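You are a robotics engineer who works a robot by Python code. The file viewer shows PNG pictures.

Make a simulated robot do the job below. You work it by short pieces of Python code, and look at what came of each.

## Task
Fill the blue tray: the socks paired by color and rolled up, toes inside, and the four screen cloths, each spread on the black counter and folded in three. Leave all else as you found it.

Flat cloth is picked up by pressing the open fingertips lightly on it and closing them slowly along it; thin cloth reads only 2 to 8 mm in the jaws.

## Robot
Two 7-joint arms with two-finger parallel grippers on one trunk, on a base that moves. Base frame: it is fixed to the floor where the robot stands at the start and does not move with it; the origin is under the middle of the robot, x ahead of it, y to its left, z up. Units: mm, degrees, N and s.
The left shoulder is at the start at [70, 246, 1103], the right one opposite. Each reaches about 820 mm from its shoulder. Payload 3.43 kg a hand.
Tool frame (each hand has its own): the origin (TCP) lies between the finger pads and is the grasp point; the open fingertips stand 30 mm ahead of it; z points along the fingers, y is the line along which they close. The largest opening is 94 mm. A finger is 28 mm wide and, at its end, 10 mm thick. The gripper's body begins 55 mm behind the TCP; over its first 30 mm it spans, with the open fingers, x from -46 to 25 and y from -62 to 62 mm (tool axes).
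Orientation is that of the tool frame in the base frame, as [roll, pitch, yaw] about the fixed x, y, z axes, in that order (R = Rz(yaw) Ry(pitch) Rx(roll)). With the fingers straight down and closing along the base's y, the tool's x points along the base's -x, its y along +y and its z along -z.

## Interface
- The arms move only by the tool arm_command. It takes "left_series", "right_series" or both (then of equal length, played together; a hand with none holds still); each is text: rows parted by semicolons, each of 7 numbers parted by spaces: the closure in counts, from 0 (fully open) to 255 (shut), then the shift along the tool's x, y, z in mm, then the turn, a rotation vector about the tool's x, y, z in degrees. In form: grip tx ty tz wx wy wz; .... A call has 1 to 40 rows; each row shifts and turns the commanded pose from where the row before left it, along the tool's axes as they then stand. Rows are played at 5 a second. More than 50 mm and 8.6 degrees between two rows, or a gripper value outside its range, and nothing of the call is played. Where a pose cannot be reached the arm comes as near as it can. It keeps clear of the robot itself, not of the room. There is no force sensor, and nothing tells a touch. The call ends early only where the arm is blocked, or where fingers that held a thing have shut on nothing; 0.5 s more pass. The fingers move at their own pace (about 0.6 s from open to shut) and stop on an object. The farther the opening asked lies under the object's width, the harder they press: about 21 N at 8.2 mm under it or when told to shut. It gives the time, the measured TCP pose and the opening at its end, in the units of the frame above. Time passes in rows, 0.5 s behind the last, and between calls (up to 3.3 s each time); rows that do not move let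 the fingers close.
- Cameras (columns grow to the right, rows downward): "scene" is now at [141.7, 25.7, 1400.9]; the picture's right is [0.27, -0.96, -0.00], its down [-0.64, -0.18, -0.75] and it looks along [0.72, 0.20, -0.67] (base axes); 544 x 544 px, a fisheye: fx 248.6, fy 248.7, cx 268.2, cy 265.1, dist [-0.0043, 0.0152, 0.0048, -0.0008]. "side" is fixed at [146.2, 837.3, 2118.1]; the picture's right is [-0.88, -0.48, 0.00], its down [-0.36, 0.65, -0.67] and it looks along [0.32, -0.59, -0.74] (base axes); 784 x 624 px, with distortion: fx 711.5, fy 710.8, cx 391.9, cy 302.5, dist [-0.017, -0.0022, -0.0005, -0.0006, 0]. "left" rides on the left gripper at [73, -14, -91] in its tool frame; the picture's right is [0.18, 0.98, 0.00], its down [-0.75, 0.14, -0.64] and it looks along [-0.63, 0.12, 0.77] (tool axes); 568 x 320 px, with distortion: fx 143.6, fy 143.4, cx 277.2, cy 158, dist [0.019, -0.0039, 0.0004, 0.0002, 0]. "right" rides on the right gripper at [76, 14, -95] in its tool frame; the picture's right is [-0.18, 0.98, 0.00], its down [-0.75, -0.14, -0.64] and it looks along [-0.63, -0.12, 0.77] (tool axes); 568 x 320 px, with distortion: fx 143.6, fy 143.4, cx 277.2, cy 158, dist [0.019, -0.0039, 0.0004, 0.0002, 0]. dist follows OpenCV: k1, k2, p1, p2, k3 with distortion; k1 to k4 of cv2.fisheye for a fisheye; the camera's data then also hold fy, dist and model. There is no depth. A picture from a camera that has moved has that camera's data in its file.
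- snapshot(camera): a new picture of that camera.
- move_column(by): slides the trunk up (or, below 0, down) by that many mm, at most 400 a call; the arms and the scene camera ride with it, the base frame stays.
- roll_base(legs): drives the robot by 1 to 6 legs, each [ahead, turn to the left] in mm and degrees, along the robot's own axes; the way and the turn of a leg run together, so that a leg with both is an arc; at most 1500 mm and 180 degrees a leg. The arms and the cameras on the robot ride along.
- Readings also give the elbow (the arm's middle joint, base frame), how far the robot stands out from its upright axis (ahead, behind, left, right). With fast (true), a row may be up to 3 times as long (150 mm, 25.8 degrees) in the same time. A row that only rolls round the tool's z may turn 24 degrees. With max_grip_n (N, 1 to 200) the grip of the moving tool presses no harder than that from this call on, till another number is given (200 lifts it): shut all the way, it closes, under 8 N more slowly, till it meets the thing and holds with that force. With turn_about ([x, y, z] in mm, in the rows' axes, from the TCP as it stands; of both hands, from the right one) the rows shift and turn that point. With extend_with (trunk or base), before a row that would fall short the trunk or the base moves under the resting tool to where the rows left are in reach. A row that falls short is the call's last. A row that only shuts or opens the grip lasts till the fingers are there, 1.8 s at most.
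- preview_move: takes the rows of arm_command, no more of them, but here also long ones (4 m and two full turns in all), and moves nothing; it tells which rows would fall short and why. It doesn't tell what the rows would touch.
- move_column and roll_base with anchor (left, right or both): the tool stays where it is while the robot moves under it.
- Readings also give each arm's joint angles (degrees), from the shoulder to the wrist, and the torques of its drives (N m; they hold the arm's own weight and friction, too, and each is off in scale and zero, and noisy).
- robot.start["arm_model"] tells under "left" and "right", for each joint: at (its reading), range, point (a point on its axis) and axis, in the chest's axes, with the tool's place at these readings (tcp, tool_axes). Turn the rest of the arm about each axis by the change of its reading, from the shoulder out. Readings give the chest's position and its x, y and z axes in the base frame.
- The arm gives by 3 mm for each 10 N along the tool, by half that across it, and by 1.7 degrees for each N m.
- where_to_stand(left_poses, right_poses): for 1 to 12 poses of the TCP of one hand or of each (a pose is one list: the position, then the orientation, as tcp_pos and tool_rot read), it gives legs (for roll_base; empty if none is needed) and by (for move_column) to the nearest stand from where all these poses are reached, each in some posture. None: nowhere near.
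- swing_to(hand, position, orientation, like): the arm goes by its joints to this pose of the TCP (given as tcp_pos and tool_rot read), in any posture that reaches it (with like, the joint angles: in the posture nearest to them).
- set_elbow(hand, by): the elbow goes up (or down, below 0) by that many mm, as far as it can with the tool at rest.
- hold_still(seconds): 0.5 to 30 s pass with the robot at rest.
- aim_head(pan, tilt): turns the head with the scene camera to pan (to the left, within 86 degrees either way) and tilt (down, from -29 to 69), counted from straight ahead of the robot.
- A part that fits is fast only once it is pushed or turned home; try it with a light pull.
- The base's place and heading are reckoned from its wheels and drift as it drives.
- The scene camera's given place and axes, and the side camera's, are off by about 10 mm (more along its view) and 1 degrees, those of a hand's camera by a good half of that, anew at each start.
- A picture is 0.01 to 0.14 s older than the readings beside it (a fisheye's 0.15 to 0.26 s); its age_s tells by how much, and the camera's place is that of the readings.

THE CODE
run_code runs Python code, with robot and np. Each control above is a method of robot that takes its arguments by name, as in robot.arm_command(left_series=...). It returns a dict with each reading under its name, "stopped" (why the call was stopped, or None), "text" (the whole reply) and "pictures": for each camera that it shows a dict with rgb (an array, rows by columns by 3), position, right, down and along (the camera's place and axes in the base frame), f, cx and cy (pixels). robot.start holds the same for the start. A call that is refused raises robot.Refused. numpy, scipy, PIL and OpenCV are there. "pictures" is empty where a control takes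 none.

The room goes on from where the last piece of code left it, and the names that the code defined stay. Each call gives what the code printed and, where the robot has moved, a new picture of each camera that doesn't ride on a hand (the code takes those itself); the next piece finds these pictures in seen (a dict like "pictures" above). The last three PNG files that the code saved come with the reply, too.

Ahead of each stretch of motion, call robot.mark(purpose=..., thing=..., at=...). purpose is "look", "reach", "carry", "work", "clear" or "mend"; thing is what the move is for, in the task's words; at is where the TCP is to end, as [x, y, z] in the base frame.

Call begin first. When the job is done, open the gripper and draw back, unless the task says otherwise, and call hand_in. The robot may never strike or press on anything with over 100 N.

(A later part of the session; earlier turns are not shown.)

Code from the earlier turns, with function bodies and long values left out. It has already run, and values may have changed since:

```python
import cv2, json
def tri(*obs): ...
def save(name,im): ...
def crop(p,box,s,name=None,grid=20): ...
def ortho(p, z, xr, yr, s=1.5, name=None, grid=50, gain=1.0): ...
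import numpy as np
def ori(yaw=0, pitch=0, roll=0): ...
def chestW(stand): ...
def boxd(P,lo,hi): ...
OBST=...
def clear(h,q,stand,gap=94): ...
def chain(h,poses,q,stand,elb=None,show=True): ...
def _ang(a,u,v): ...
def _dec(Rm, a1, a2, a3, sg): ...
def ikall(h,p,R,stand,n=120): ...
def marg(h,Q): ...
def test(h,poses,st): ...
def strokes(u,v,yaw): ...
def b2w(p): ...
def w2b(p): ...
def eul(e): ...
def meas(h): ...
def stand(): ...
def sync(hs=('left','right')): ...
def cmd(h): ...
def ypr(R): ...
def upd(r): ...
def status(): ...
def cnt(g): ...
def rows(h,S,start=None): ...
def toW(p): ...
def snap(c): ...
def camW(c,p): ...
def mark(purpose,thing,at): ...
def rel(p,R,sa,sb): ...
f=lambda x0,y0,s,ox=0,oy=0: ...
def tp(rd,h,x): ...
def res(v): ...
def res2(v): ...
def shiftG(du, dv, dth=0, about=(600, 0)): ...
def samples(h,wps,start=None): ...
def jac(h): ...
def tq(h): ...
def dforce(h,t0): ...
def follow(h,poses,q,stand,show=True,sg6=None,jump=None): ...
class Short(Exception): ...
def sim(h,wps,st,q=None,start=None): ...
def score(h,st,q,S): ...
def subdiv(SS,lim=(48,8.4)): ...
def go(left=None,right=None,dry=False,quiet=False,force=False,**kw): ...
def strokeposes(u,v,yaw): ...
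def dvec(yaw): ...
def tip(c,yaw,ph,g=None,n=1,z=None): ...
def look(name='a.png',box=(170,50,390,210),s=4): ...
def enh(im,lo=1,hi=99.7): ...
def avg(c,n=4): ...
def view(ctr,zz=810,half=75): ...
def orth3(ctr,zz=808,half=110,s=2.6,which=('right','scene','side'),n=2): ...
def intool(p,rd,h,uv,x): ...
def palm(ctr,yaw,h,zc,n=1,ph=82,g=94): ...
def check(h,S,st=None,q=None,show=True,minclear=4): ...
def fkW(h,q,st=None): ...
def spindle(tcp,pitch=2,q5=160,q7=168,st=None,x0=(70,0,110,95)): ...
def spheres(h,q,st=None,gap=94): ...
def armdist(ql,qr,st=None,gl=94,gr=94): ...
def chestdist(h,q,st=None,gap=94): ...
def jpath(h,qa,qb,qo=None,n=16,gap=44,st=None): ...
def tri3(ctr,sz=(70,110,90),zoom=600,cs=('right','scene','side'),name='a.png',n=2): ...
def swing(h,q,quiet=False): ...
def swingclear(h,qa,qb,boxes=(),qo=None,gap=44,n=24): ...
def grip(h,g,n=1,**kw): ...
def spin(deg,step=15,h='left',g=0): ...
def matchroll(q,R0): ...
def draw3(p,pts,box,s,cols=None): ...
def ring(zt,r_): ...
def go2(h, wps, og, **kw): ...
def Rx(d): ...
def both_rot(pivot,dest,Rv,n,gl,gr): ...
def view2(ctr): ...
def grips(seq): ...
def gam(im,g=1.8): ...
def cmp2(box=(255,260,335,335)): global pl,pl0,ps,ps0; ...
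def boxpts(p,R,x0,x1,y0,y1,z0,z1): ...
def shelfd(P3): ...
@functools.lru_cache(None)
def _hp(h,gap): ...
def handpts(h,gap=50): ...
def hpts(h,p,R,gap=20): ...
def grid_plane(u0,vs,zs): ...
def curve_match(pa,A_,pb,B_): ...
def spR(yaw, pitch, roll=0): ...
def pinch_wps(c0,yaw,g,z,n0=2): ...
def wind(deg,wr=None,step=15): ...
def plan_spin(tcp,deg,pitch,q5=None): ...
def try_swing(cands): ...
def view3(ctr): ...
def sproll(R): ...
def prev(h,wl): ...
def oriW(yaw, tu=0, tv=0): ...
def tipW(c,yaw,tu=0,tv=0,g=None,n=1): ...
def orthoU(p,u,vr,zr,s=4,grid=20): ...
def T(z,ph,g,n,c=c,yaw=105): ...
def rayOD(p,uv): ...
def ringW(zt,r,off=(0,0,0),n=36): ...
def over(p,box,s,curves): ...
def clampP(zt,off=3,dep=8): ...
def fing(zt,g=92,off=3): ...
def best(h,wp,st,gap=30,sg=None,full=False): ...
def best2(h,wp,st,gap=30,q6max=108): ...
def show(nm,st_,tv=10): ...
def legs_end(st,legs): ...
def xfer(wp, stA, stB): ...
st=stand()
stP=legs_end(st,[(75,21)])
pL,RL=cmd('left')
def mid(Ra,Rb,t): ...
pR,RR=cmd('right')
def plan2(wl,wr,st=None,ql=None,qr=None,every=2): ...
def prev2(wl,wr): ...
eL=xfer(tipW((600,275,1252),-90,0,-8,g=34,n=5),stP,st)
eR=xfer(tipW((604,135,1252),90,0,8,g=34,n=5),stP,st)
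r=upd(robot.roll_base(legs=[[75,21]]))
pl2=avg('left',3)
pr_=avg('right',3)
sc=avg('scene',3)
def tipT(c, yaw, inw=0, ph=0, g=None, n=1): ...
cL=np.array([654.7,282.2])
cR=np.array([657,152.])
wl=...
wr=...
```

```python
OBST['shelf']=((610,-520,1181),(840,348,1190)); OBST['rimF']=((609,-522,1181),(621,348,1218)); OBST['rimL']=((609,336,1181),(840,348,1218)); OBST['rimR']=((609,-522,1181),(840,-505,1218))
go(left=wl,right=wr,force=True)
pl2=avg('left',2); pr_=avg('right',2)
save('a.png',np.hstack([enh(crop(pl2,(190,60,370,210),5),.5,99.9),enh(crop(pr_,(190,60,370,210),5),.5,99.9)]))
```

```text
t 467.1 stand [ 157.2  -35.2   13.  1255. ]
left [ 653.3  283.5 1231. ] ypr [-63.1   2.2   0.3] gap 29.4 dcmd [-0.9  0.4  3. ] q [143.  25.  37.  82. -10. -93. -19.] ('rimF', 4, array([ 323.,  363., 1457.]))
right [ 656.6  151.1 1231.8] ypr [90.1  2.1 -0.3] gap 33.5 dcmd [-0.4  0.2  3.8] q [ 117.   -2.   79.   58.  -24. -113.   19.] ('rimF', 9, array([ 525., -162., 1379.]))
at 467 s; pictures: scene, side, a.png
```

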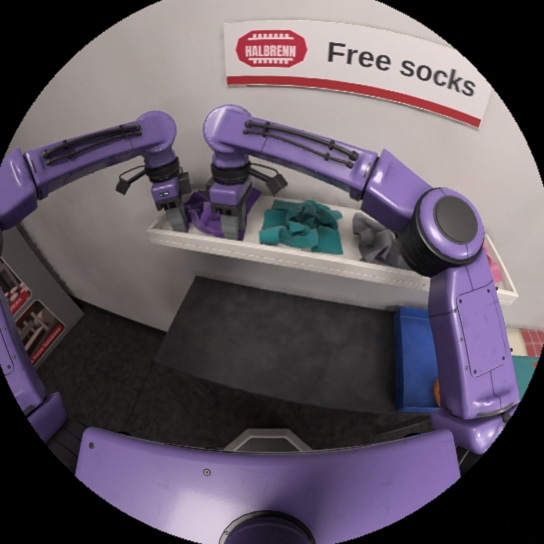

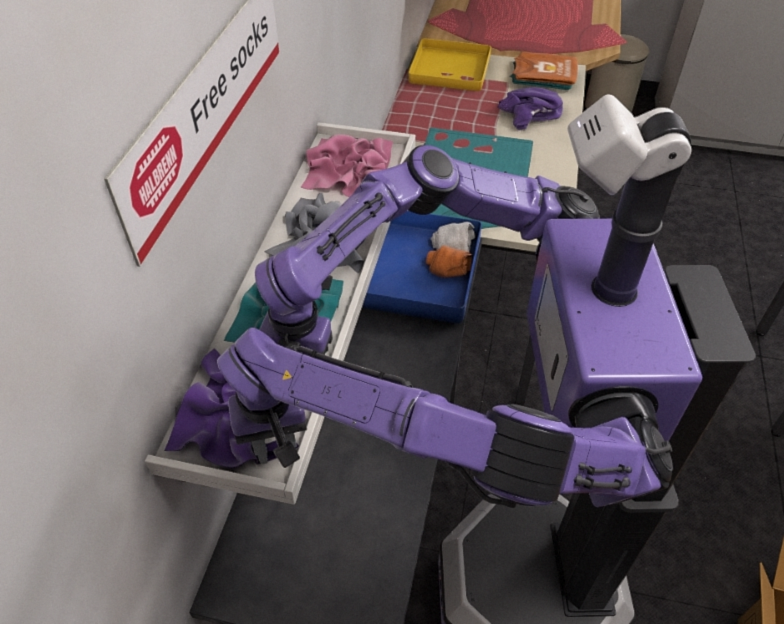

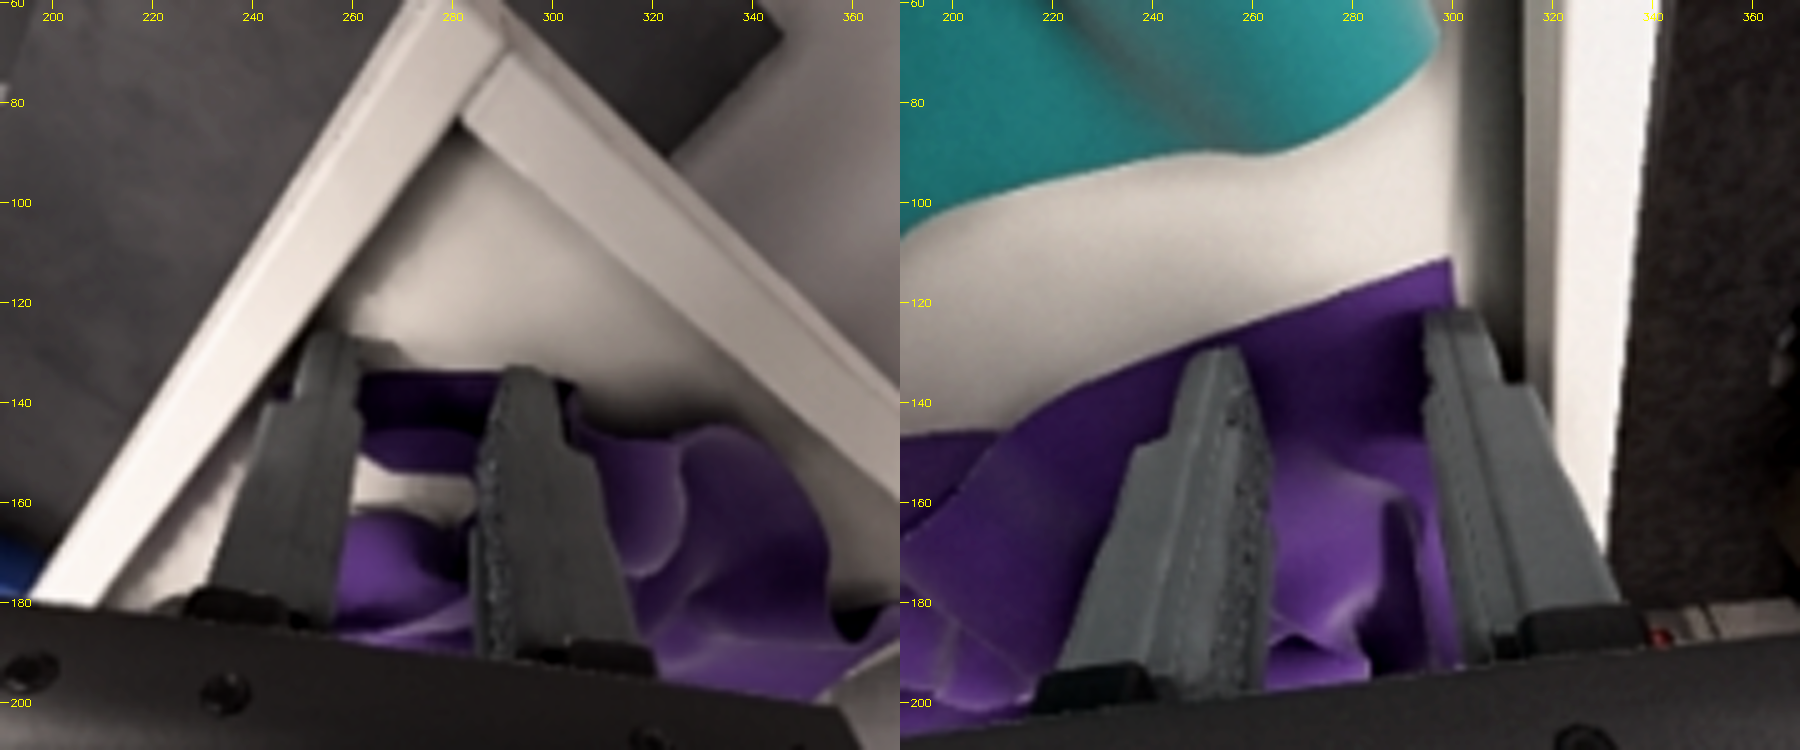

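```python
def closing(c,yaw,z,g0,inw=0,shift=(0,0),ph=0):
    c=np.array(c[:2],float); s=np.array(shift,float)
    return [tipT((*c,z),yaw,inw,ph,g0,1),tipT((*(c+s*(g0-12)/g0),z+.3),yaw,inw,ph*.5,12,5),tipT((*(c+s),z+1.0),yaw,inw,0,0,3),tipT((*(c+s),z+2.0),yaw,inw,0,0,2)]
go(left=closing(cL,-63,1199.3,30,2),right=closing(cR,90,1200,33,2),force=True)
pl2=avg('left',2); pr_=avg('right',2)
save('a.png',np.hstack([enh(crop(pl2,(190,60,370,210),5),.5,99.9),enh(crop(pr_,(190,60,370,210),5),.5,99.9)]))
```

```text
t 475.3 stand [ 158.   -35.2   13.  1254.7]
left [ 653.9  283.7 1232.4] ypr [-62.9   2.3  -0.1] gap 5.9 dcmd [-0.3  0.6  1.1] q [143.  24.  37.  81.  -9. -94. -19.] ('shelf', 12, array([ 324.,  363., 1457.]))
right [ 656.7  151.4 1232.1] ypr [90.   1.8 -0.2] gap 2.4 dcmd [-0.3  0.5  0.1] q [ 117.   -2.   79.   57.  -23. -114.   19.] ('shelf', 12, array([ 525., -161., 1380.]))
at 475 s; pictures: scene, side, a.png
```

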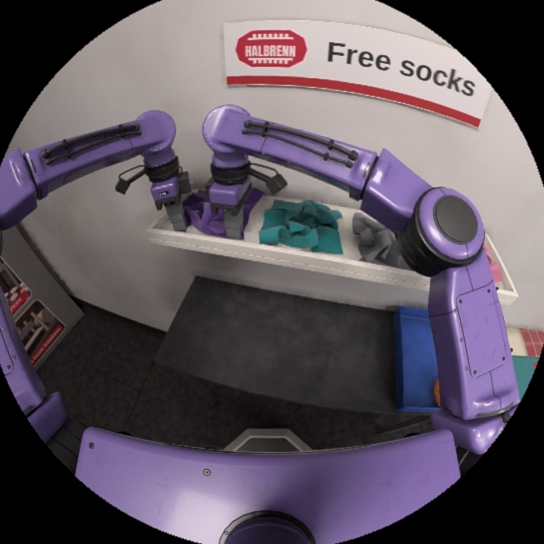

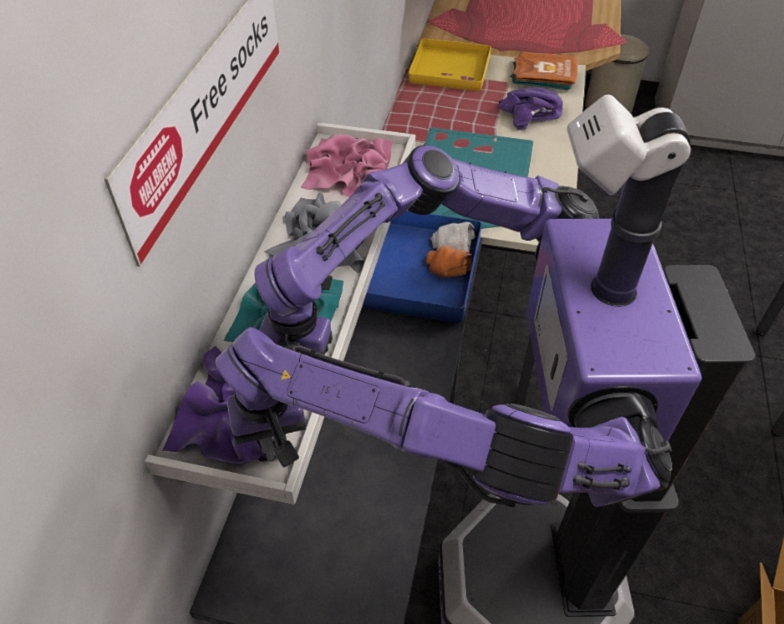

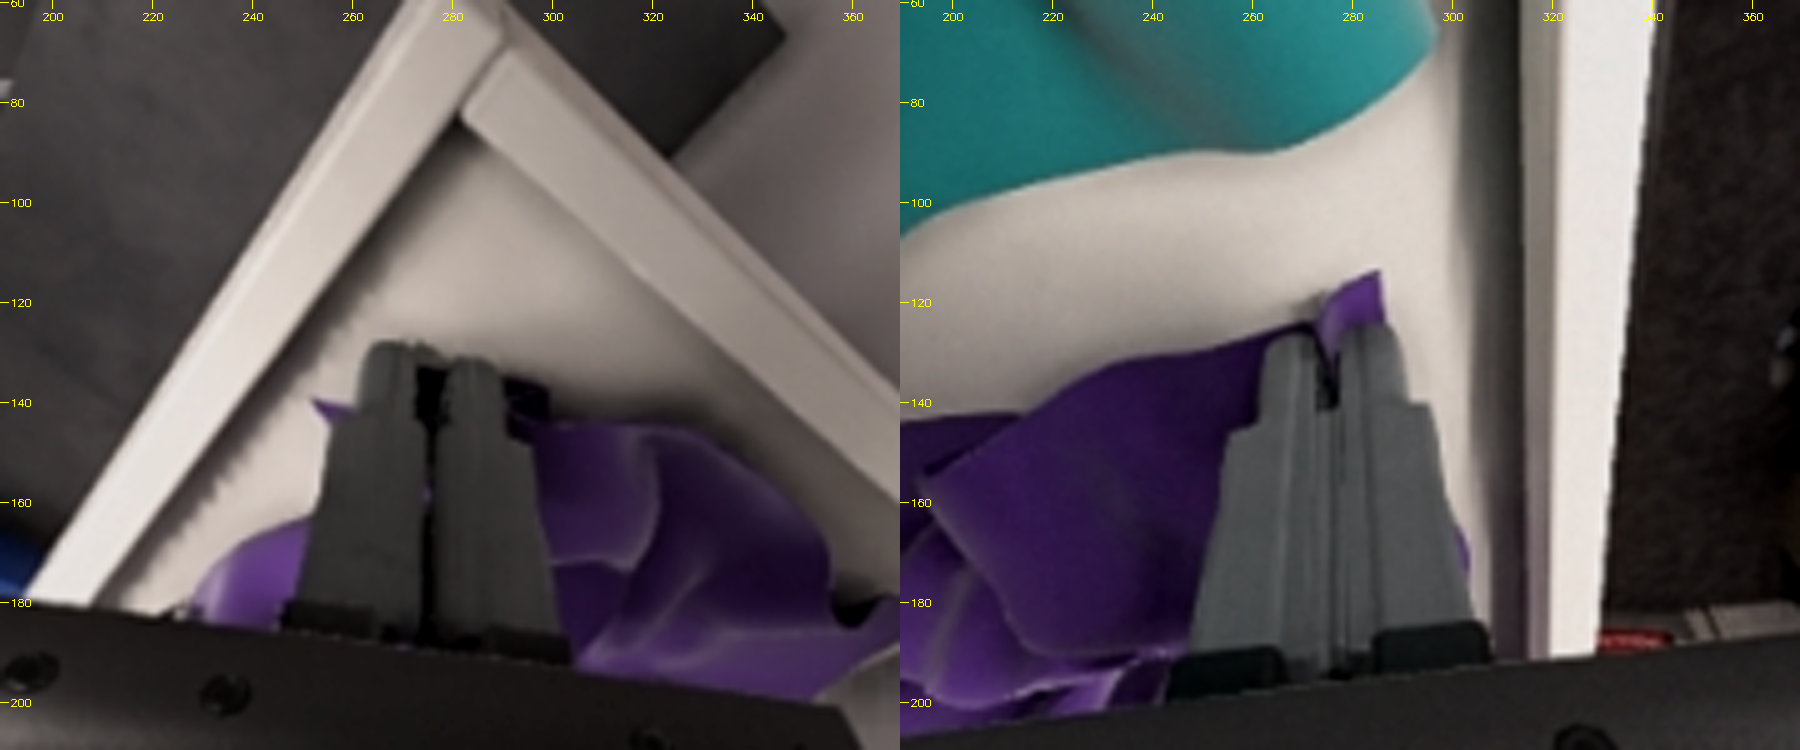

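```python
mark('carry','purple screen cloth to the black counter',(480,200,1280))
wl=[tipT((650,284,1235),-66,4,0,0,3),tipT((610,292,1258),-75,8,0,0,4),tipT((545,298,1256),-85,10,0,0,5)]
wr=[tipT((654,150,1235),90,4,0,0,3),tipT((612,128,1258),90,8,0,0,4),tipT((548,98,1256),92,10,0,0,5)]
SS=plan2(wl,wr,every=4); prev2(wl,wr)
go(left=wl,right=wr,force=True)
P=tri3(np.array([600,200,1230.]),sz=(150,150,90),zoom=620,cs=('left','right','scene'))
```

```text
0 [ 653.  284. 1241.] (array([143,  25,  38,  81,  -9, -96, -19]), ('rimF', 15)) | [ 656.  150. 1241.] (array([ 117,   -2,   80,   57,  -22, -114,   19]), ('shelf', 21)) 34
4 [ 633.  291. 1280.] (array([ 147,   29,   39,   82,   -5, -101,  -24]), ('rimF', 31)) | [ 638.  138. 1280.] (array([ 120,    3,   84,   64,  -21, -115,   23]), ('rimF', 31)) 63
8 [ 581.  300. 1287.] (array([ 154,   40,   40,   93,   -7, -103,  -28]), ('rimF', 41)) | [ 584.  110. 1287.] (array([ 122,   14,   88,   84,  -23, -110,   30]), ('rimF', 39)) 113
11 [ 545.  303. 1286.] (array([ 157,   48,   42,  101,   -8, -107,  -29]), ('rimF', 64)) | [ 548.   93. 1286.] (array([ 123,   19,   90,   94,  -24, -107,   33]), ('rimF', 60)) 140
12 every row is in reach
t 478.2 stand [ 158.3  -34.6   13.  1254.5]
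left [ 544.6  303.5 1285.4] ypr [-85.    9.9   0.2] gap 2.2 dcmd [ 0.   0.3 -0.1] q [ 157.   48.   42.  101.   -8. -107.  -29.] ('rimF', 66, array([ 224.,  440., 1439.]))
right [ 548.2   93.4 1285.5] ypr [91.9  9.8  0.2] gap 2.4 dcmd [ 0.   0.6 -0. ] q [ 127.   18.   86.   94.  -21. -103.   29.] ('rimF', 62, array([ 518., -270., 1424.]))
at 478 s; pictures: scene, side, a.png
```

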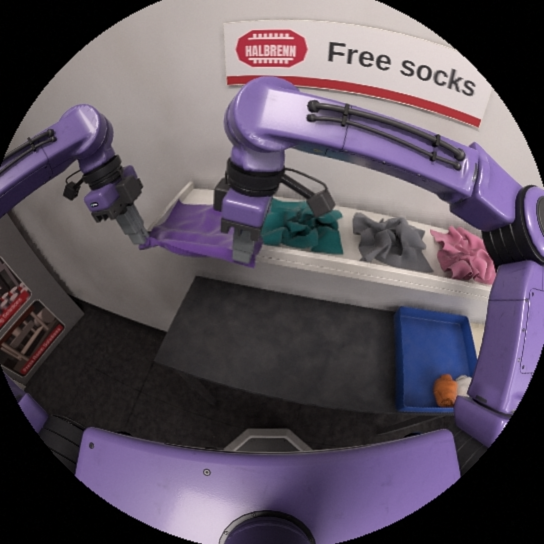

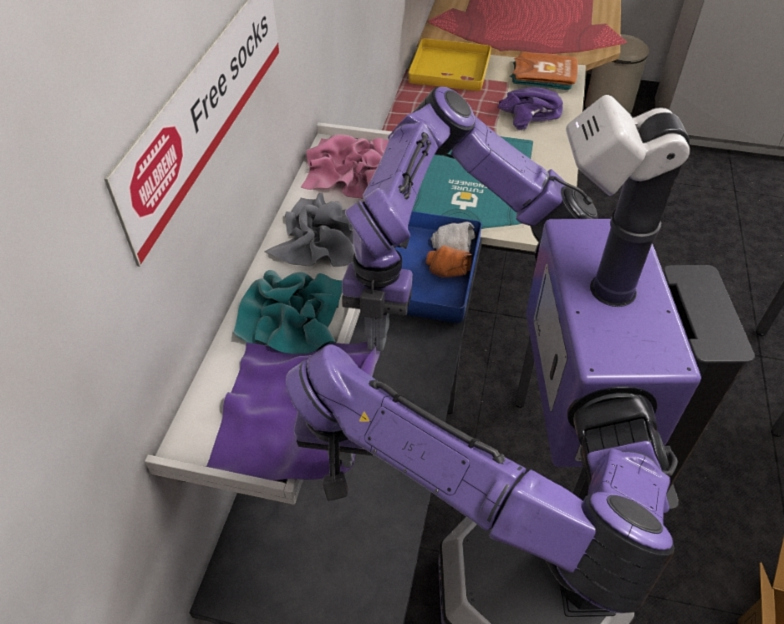

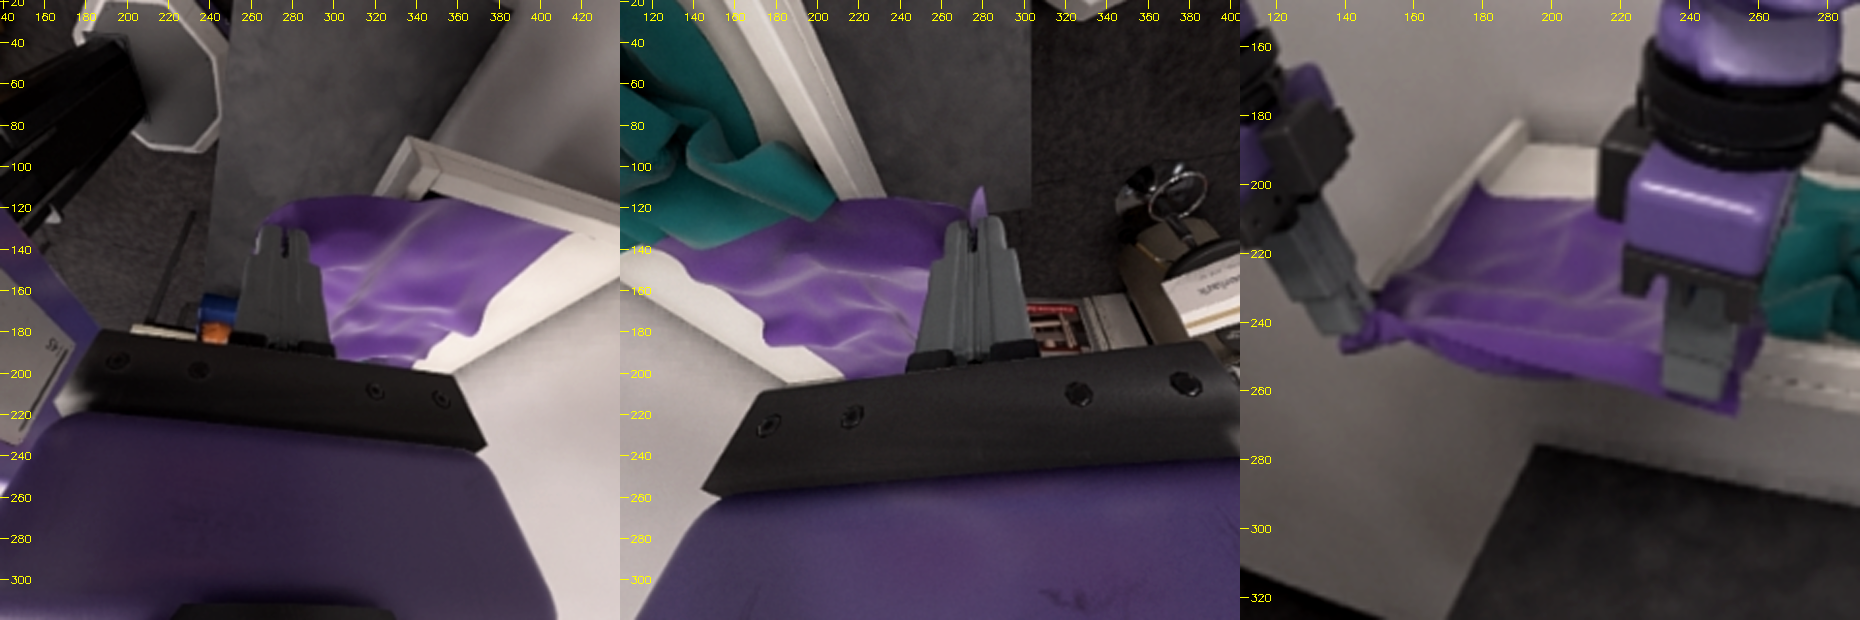

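```python
pl2,pr_,sc=P['left'],P['right'],P['scene']; sd=avg('side',3)
save('a.png',np.hstack([ortho(p_,1202,(520,840),(50,360),s=2,grid=25,gain=1.3) for p_ in (pl2,pr_,sd)]))
save('b.png',np.hstack([enh(crop(pl2,(240,95,330,175),7),.5,99.9),enh(crop(pr_,(230,95,320,175),7),.5,99.9),enh(crop(sc,(125,215,185,295),7),.5,99.9)]))
save('c.png',orthoU(sc,545,(50,350),(1180,1300),s=5))
```

```text
at 478 s; pictures: a.png, b.png, c.png
```

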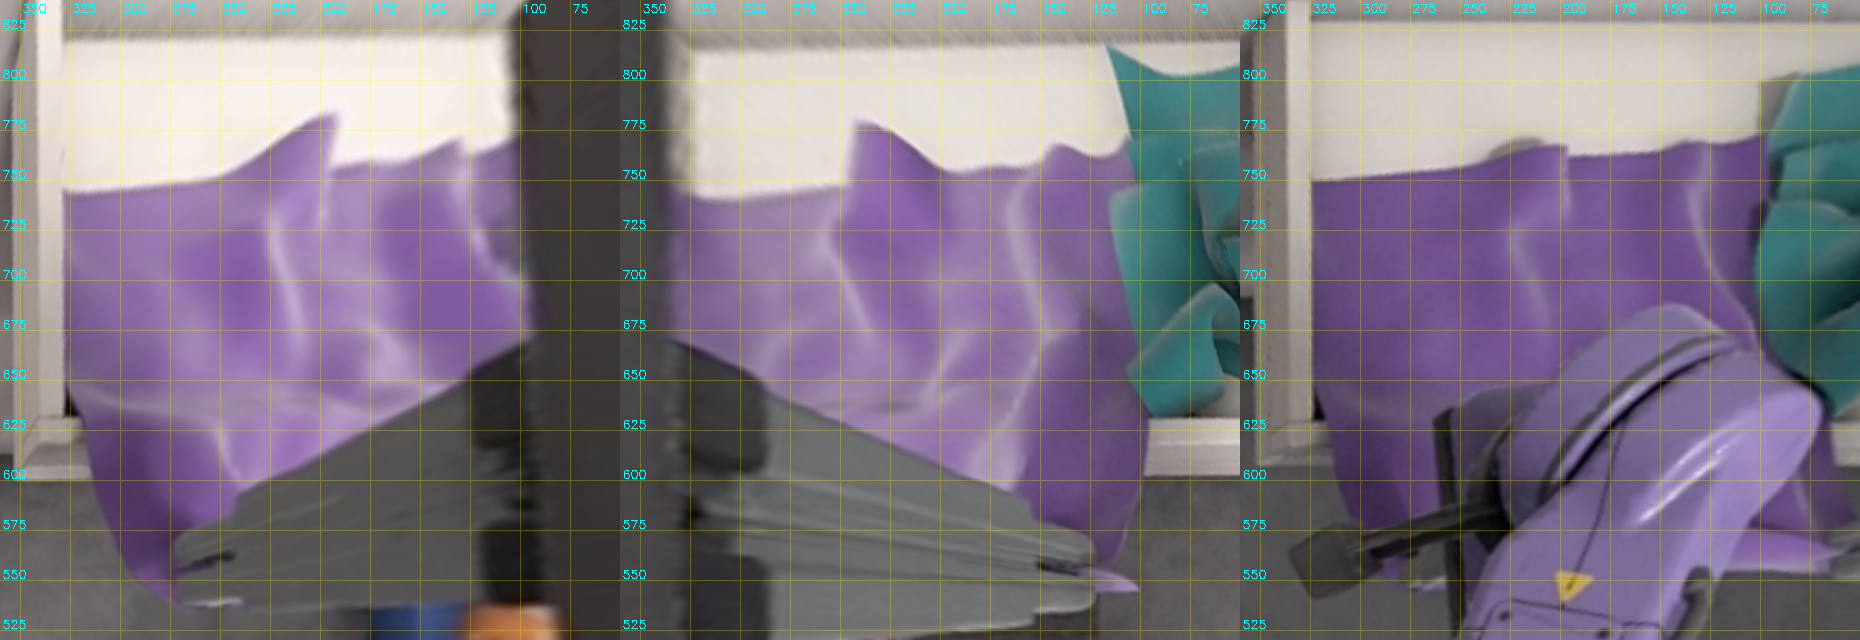

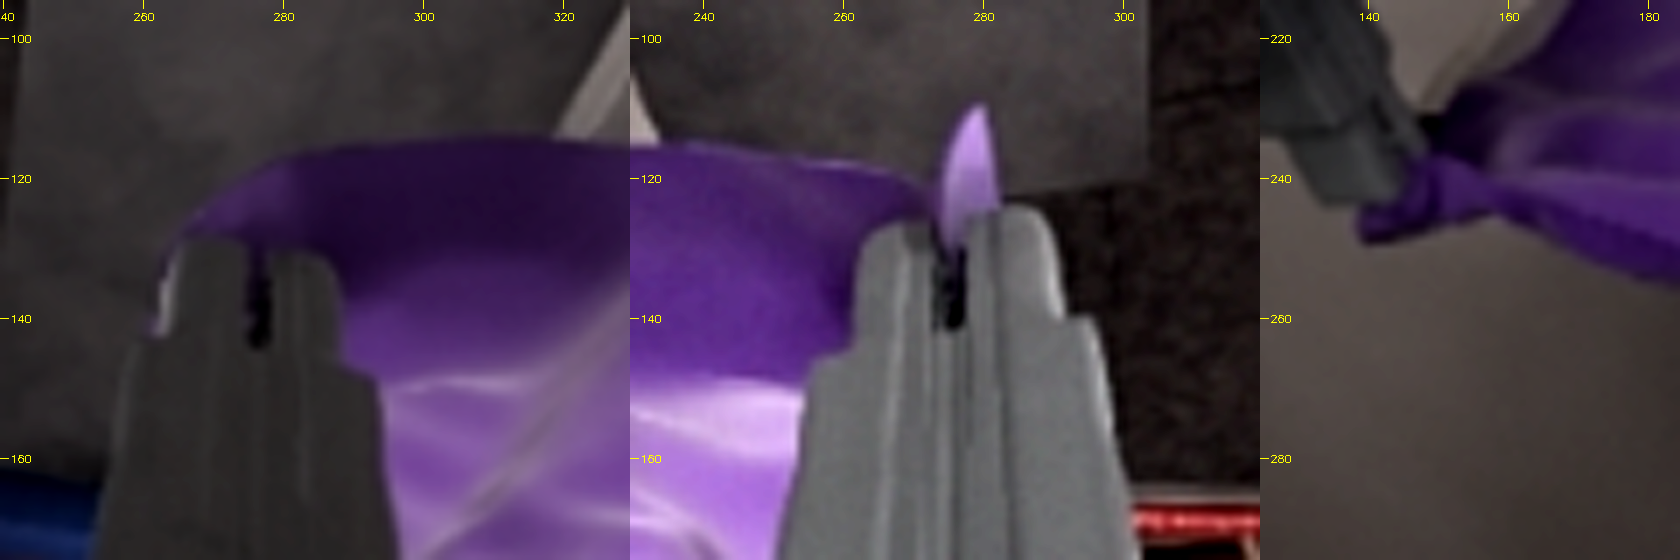

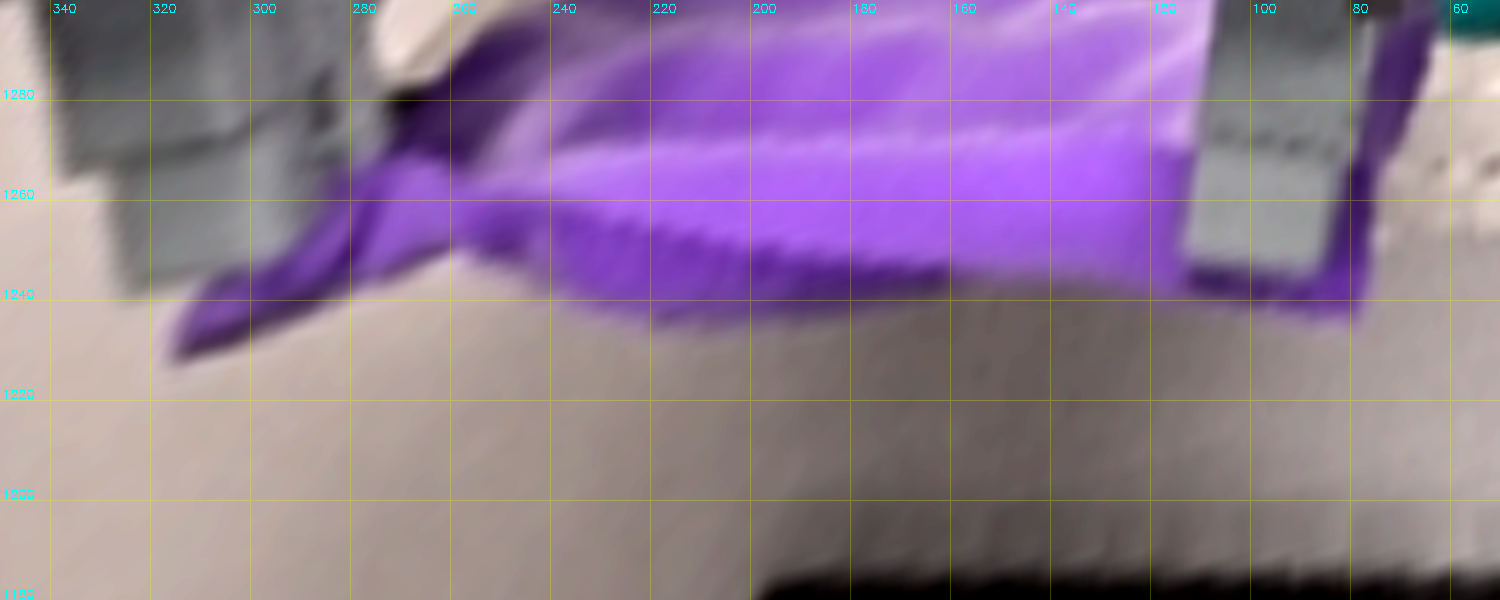

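```python
wl=[tipT((470,303,1250),-78,10,0,0,7)]
wr=[tipT((492,103,1252),100,10,0,0,7)]
SS=plan2(wl,wr,every=4); prev2(wl,wr)
go(left=wl,right=wr,force=True)
P=tri3(np.array([580,200,1220.]),sz=(150,150,100),zoom=620,cs=('left','right','scene'))
```

```text
0 [ 537.  304. 1285.] (array([ 158,   49,   42,  102,   -8, -107,  -27]), ('rimF', 70)) | [ 543.   93. 1285.] (array([ 128,   19,   86,   95,  -21, -103,   28]), ('rimF', 64)) 140
4 [ 486.  307. 1281.] (array([ 159,   63,   48,  113,  -10, -116,  -11]), ('rimF', 113)) | [ 505.   97. 1282.] (array([ 129,   18,   87,   99,  -20, -100,   27]), ('rimF', 96)) 141
6 [ 469.  308. 1280.] (array([ 159,   67,   51,  117,  -10, -119,   -4]), ('rimF', 129)) | [ 493.   98. 1282.] (array([ 129,   18,   88,  101,  -20, -100,   27]), ('rimF', 107)) 142
7 every row is in reach
t 480.3 stand [ 158.5  -34.8   13.  1254.6]
left [ 469.1  308.6 1278.5] ypr [-78.1  10.3  -0.1] gap 2.2 dcmd [ 0.2  0.5 -1. ] q [ 156.   68.   54.  117.  -10. -121.   -3.] ('rimF', 131, array([ 178.,  490., 1365.]))
right [ 493.3   98.2 1281.7] ypr [100.    9.9  -0.2] gap 2.4 dcmd [0.4 0.4 0.2] q [ 128.   18.   89.  101.  -21. -101.   28.] ('rimF', 109, array([ 515., -267., 1429.]))
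at 480 s; pictures: scene, side, a.png
```

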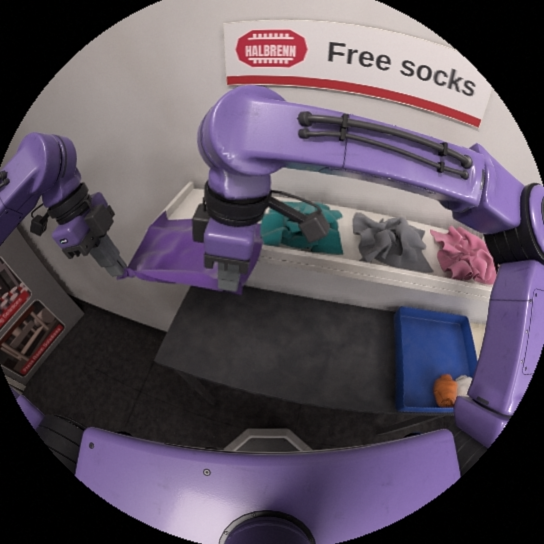

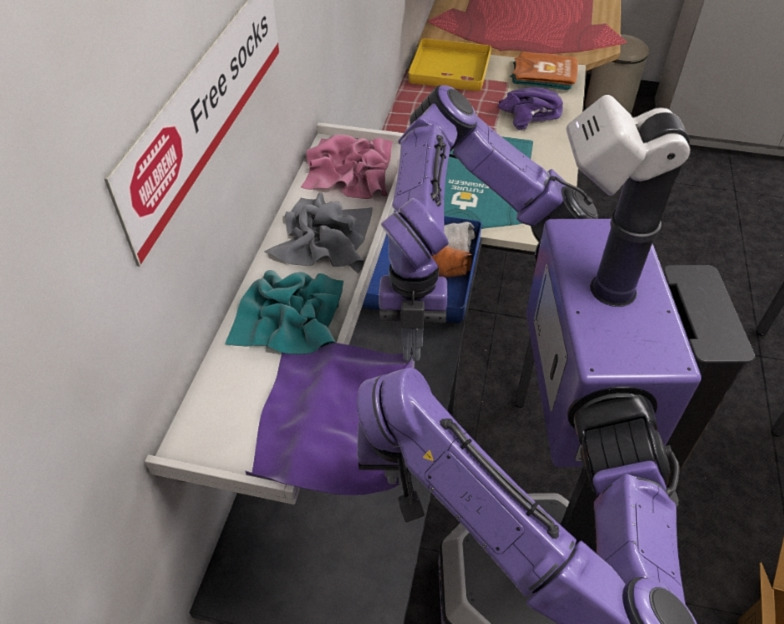

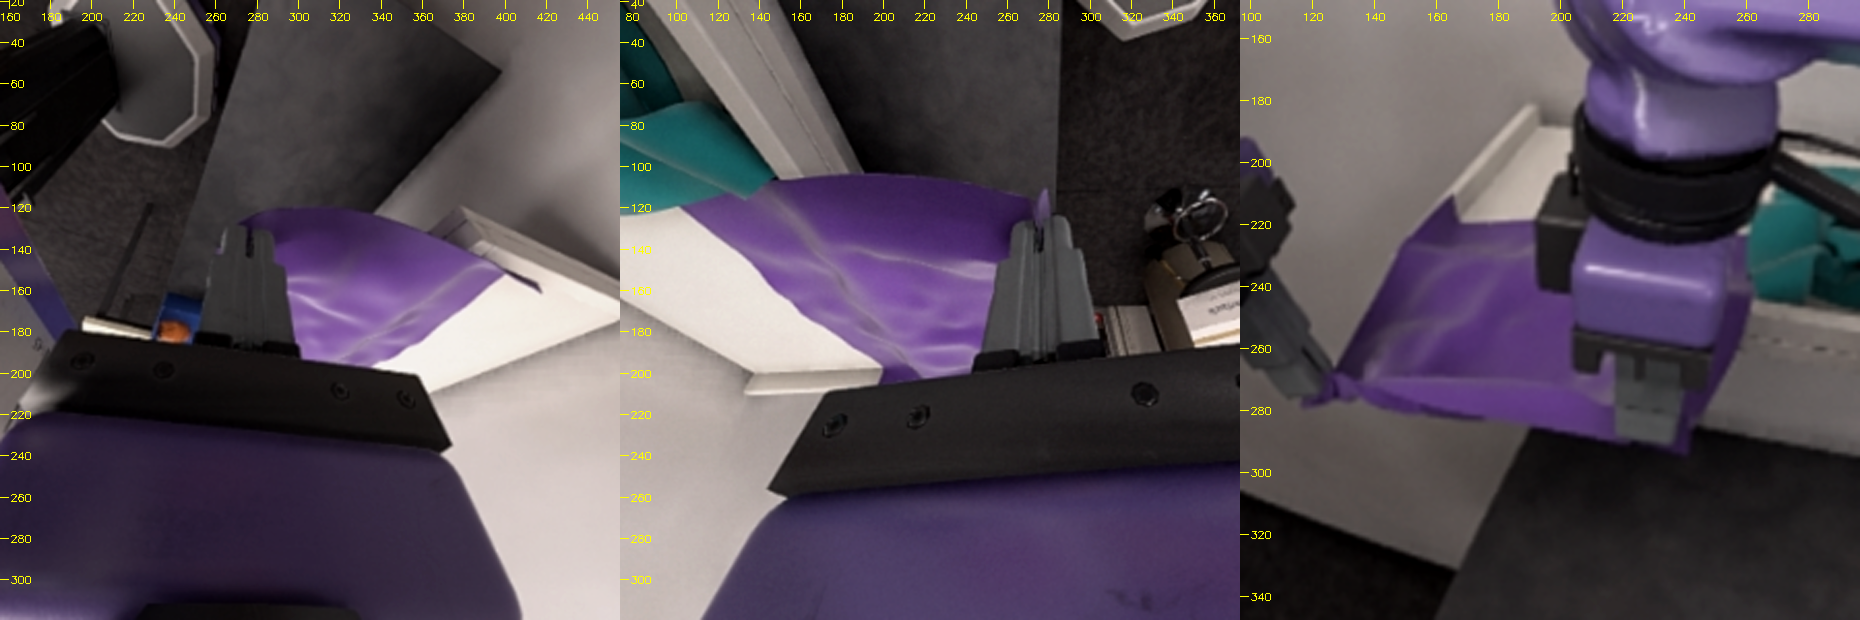

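```python
pl2=avg('left',4); sd=avg('side',4); sc=avg('scene',4); pr_=avg('right',3)
save('a.png',np.hstack([enh(crop(pl2,(360,110,440,180),8),.5,99.9),enh(crop(sd,(230,445,310,515),8),.5,99.9),enh(crop(sc,(135,190,205,260),8),.5,99.9)]))
save('b.png',np.hstack([ortho(p_,1205,(440,760),(50,380),s=1.9,grid=25,gain=1.3) for p_ in (pl2,pr_,sd)]))
```

```text
at 480 s; pictures: a.png, b.png
```

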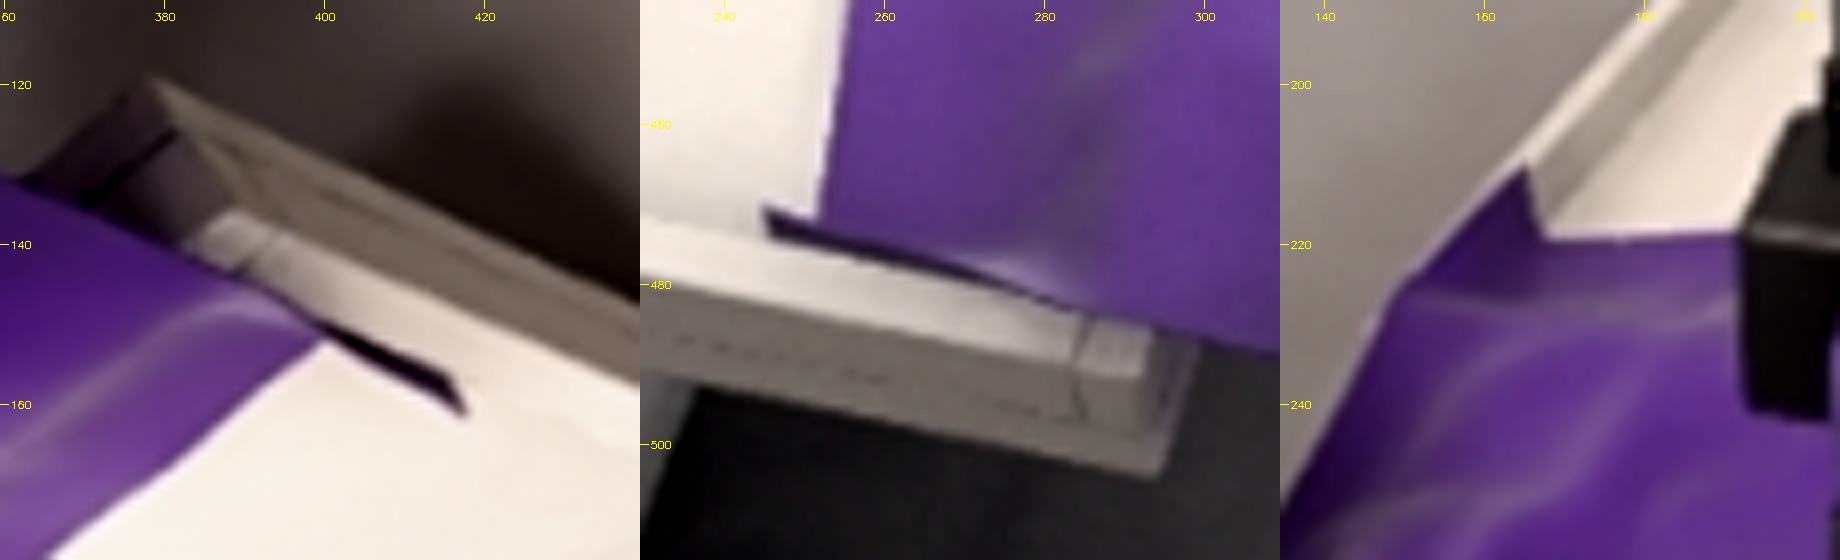

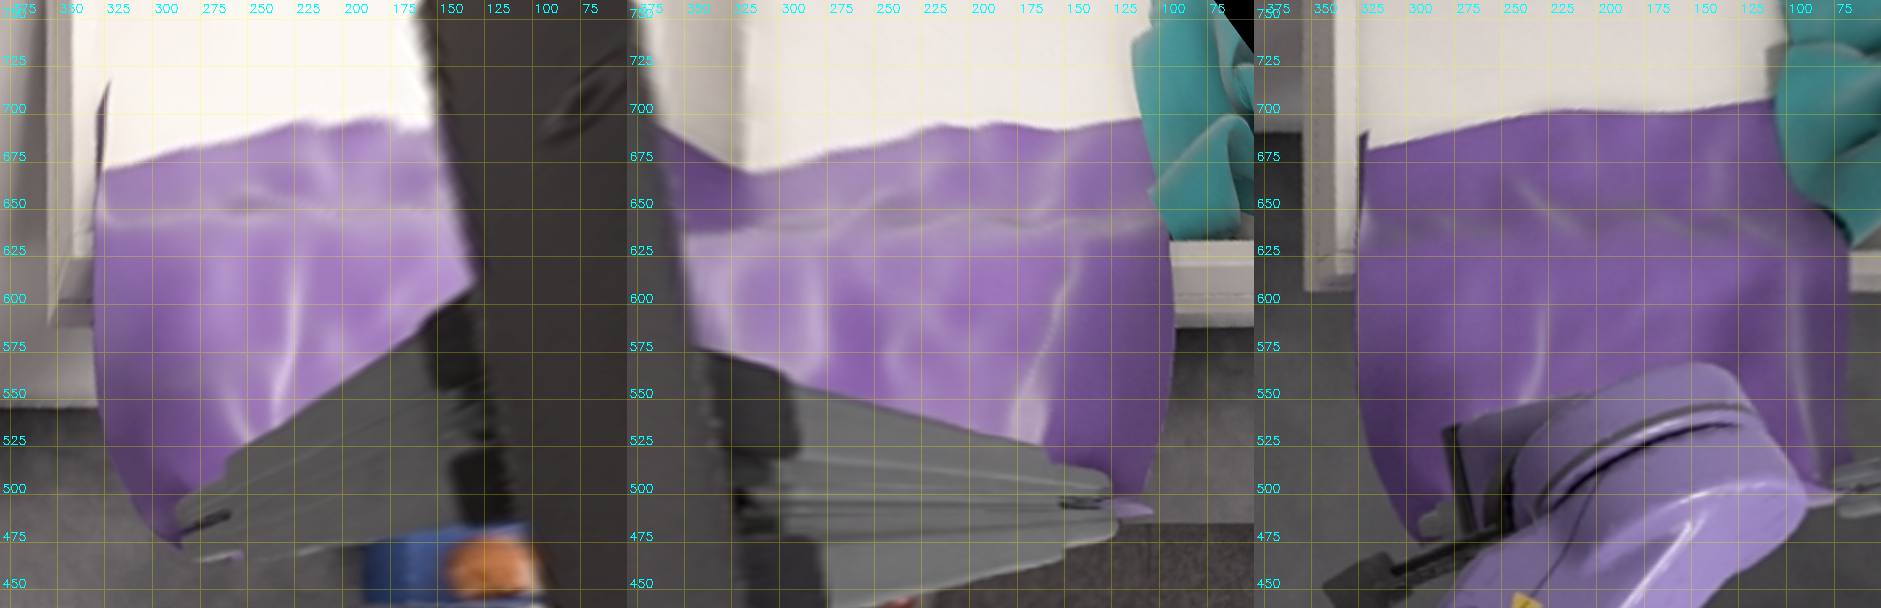

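```python
save('a.png',np.vstack([gam(cv2.resize(pl2['rgb'],None,fx=2.2,fy=2.2,interpolation=cv2.INTER_CUBIC),1.8) if False else enh(crop(pl2,(0,0,568,320),2.2),.2,97),enh(crop(pr_,(0,0,568,320),2.2),.2,97)]))
save('b.png',np.hstack([ortho(pl2,z_,(-900,500),(-700,900),s=.55,grid=100,gain=2.2) for z_ in (0,400)]))
```

```text
at 480 s; pictures: a.png, b.png
```

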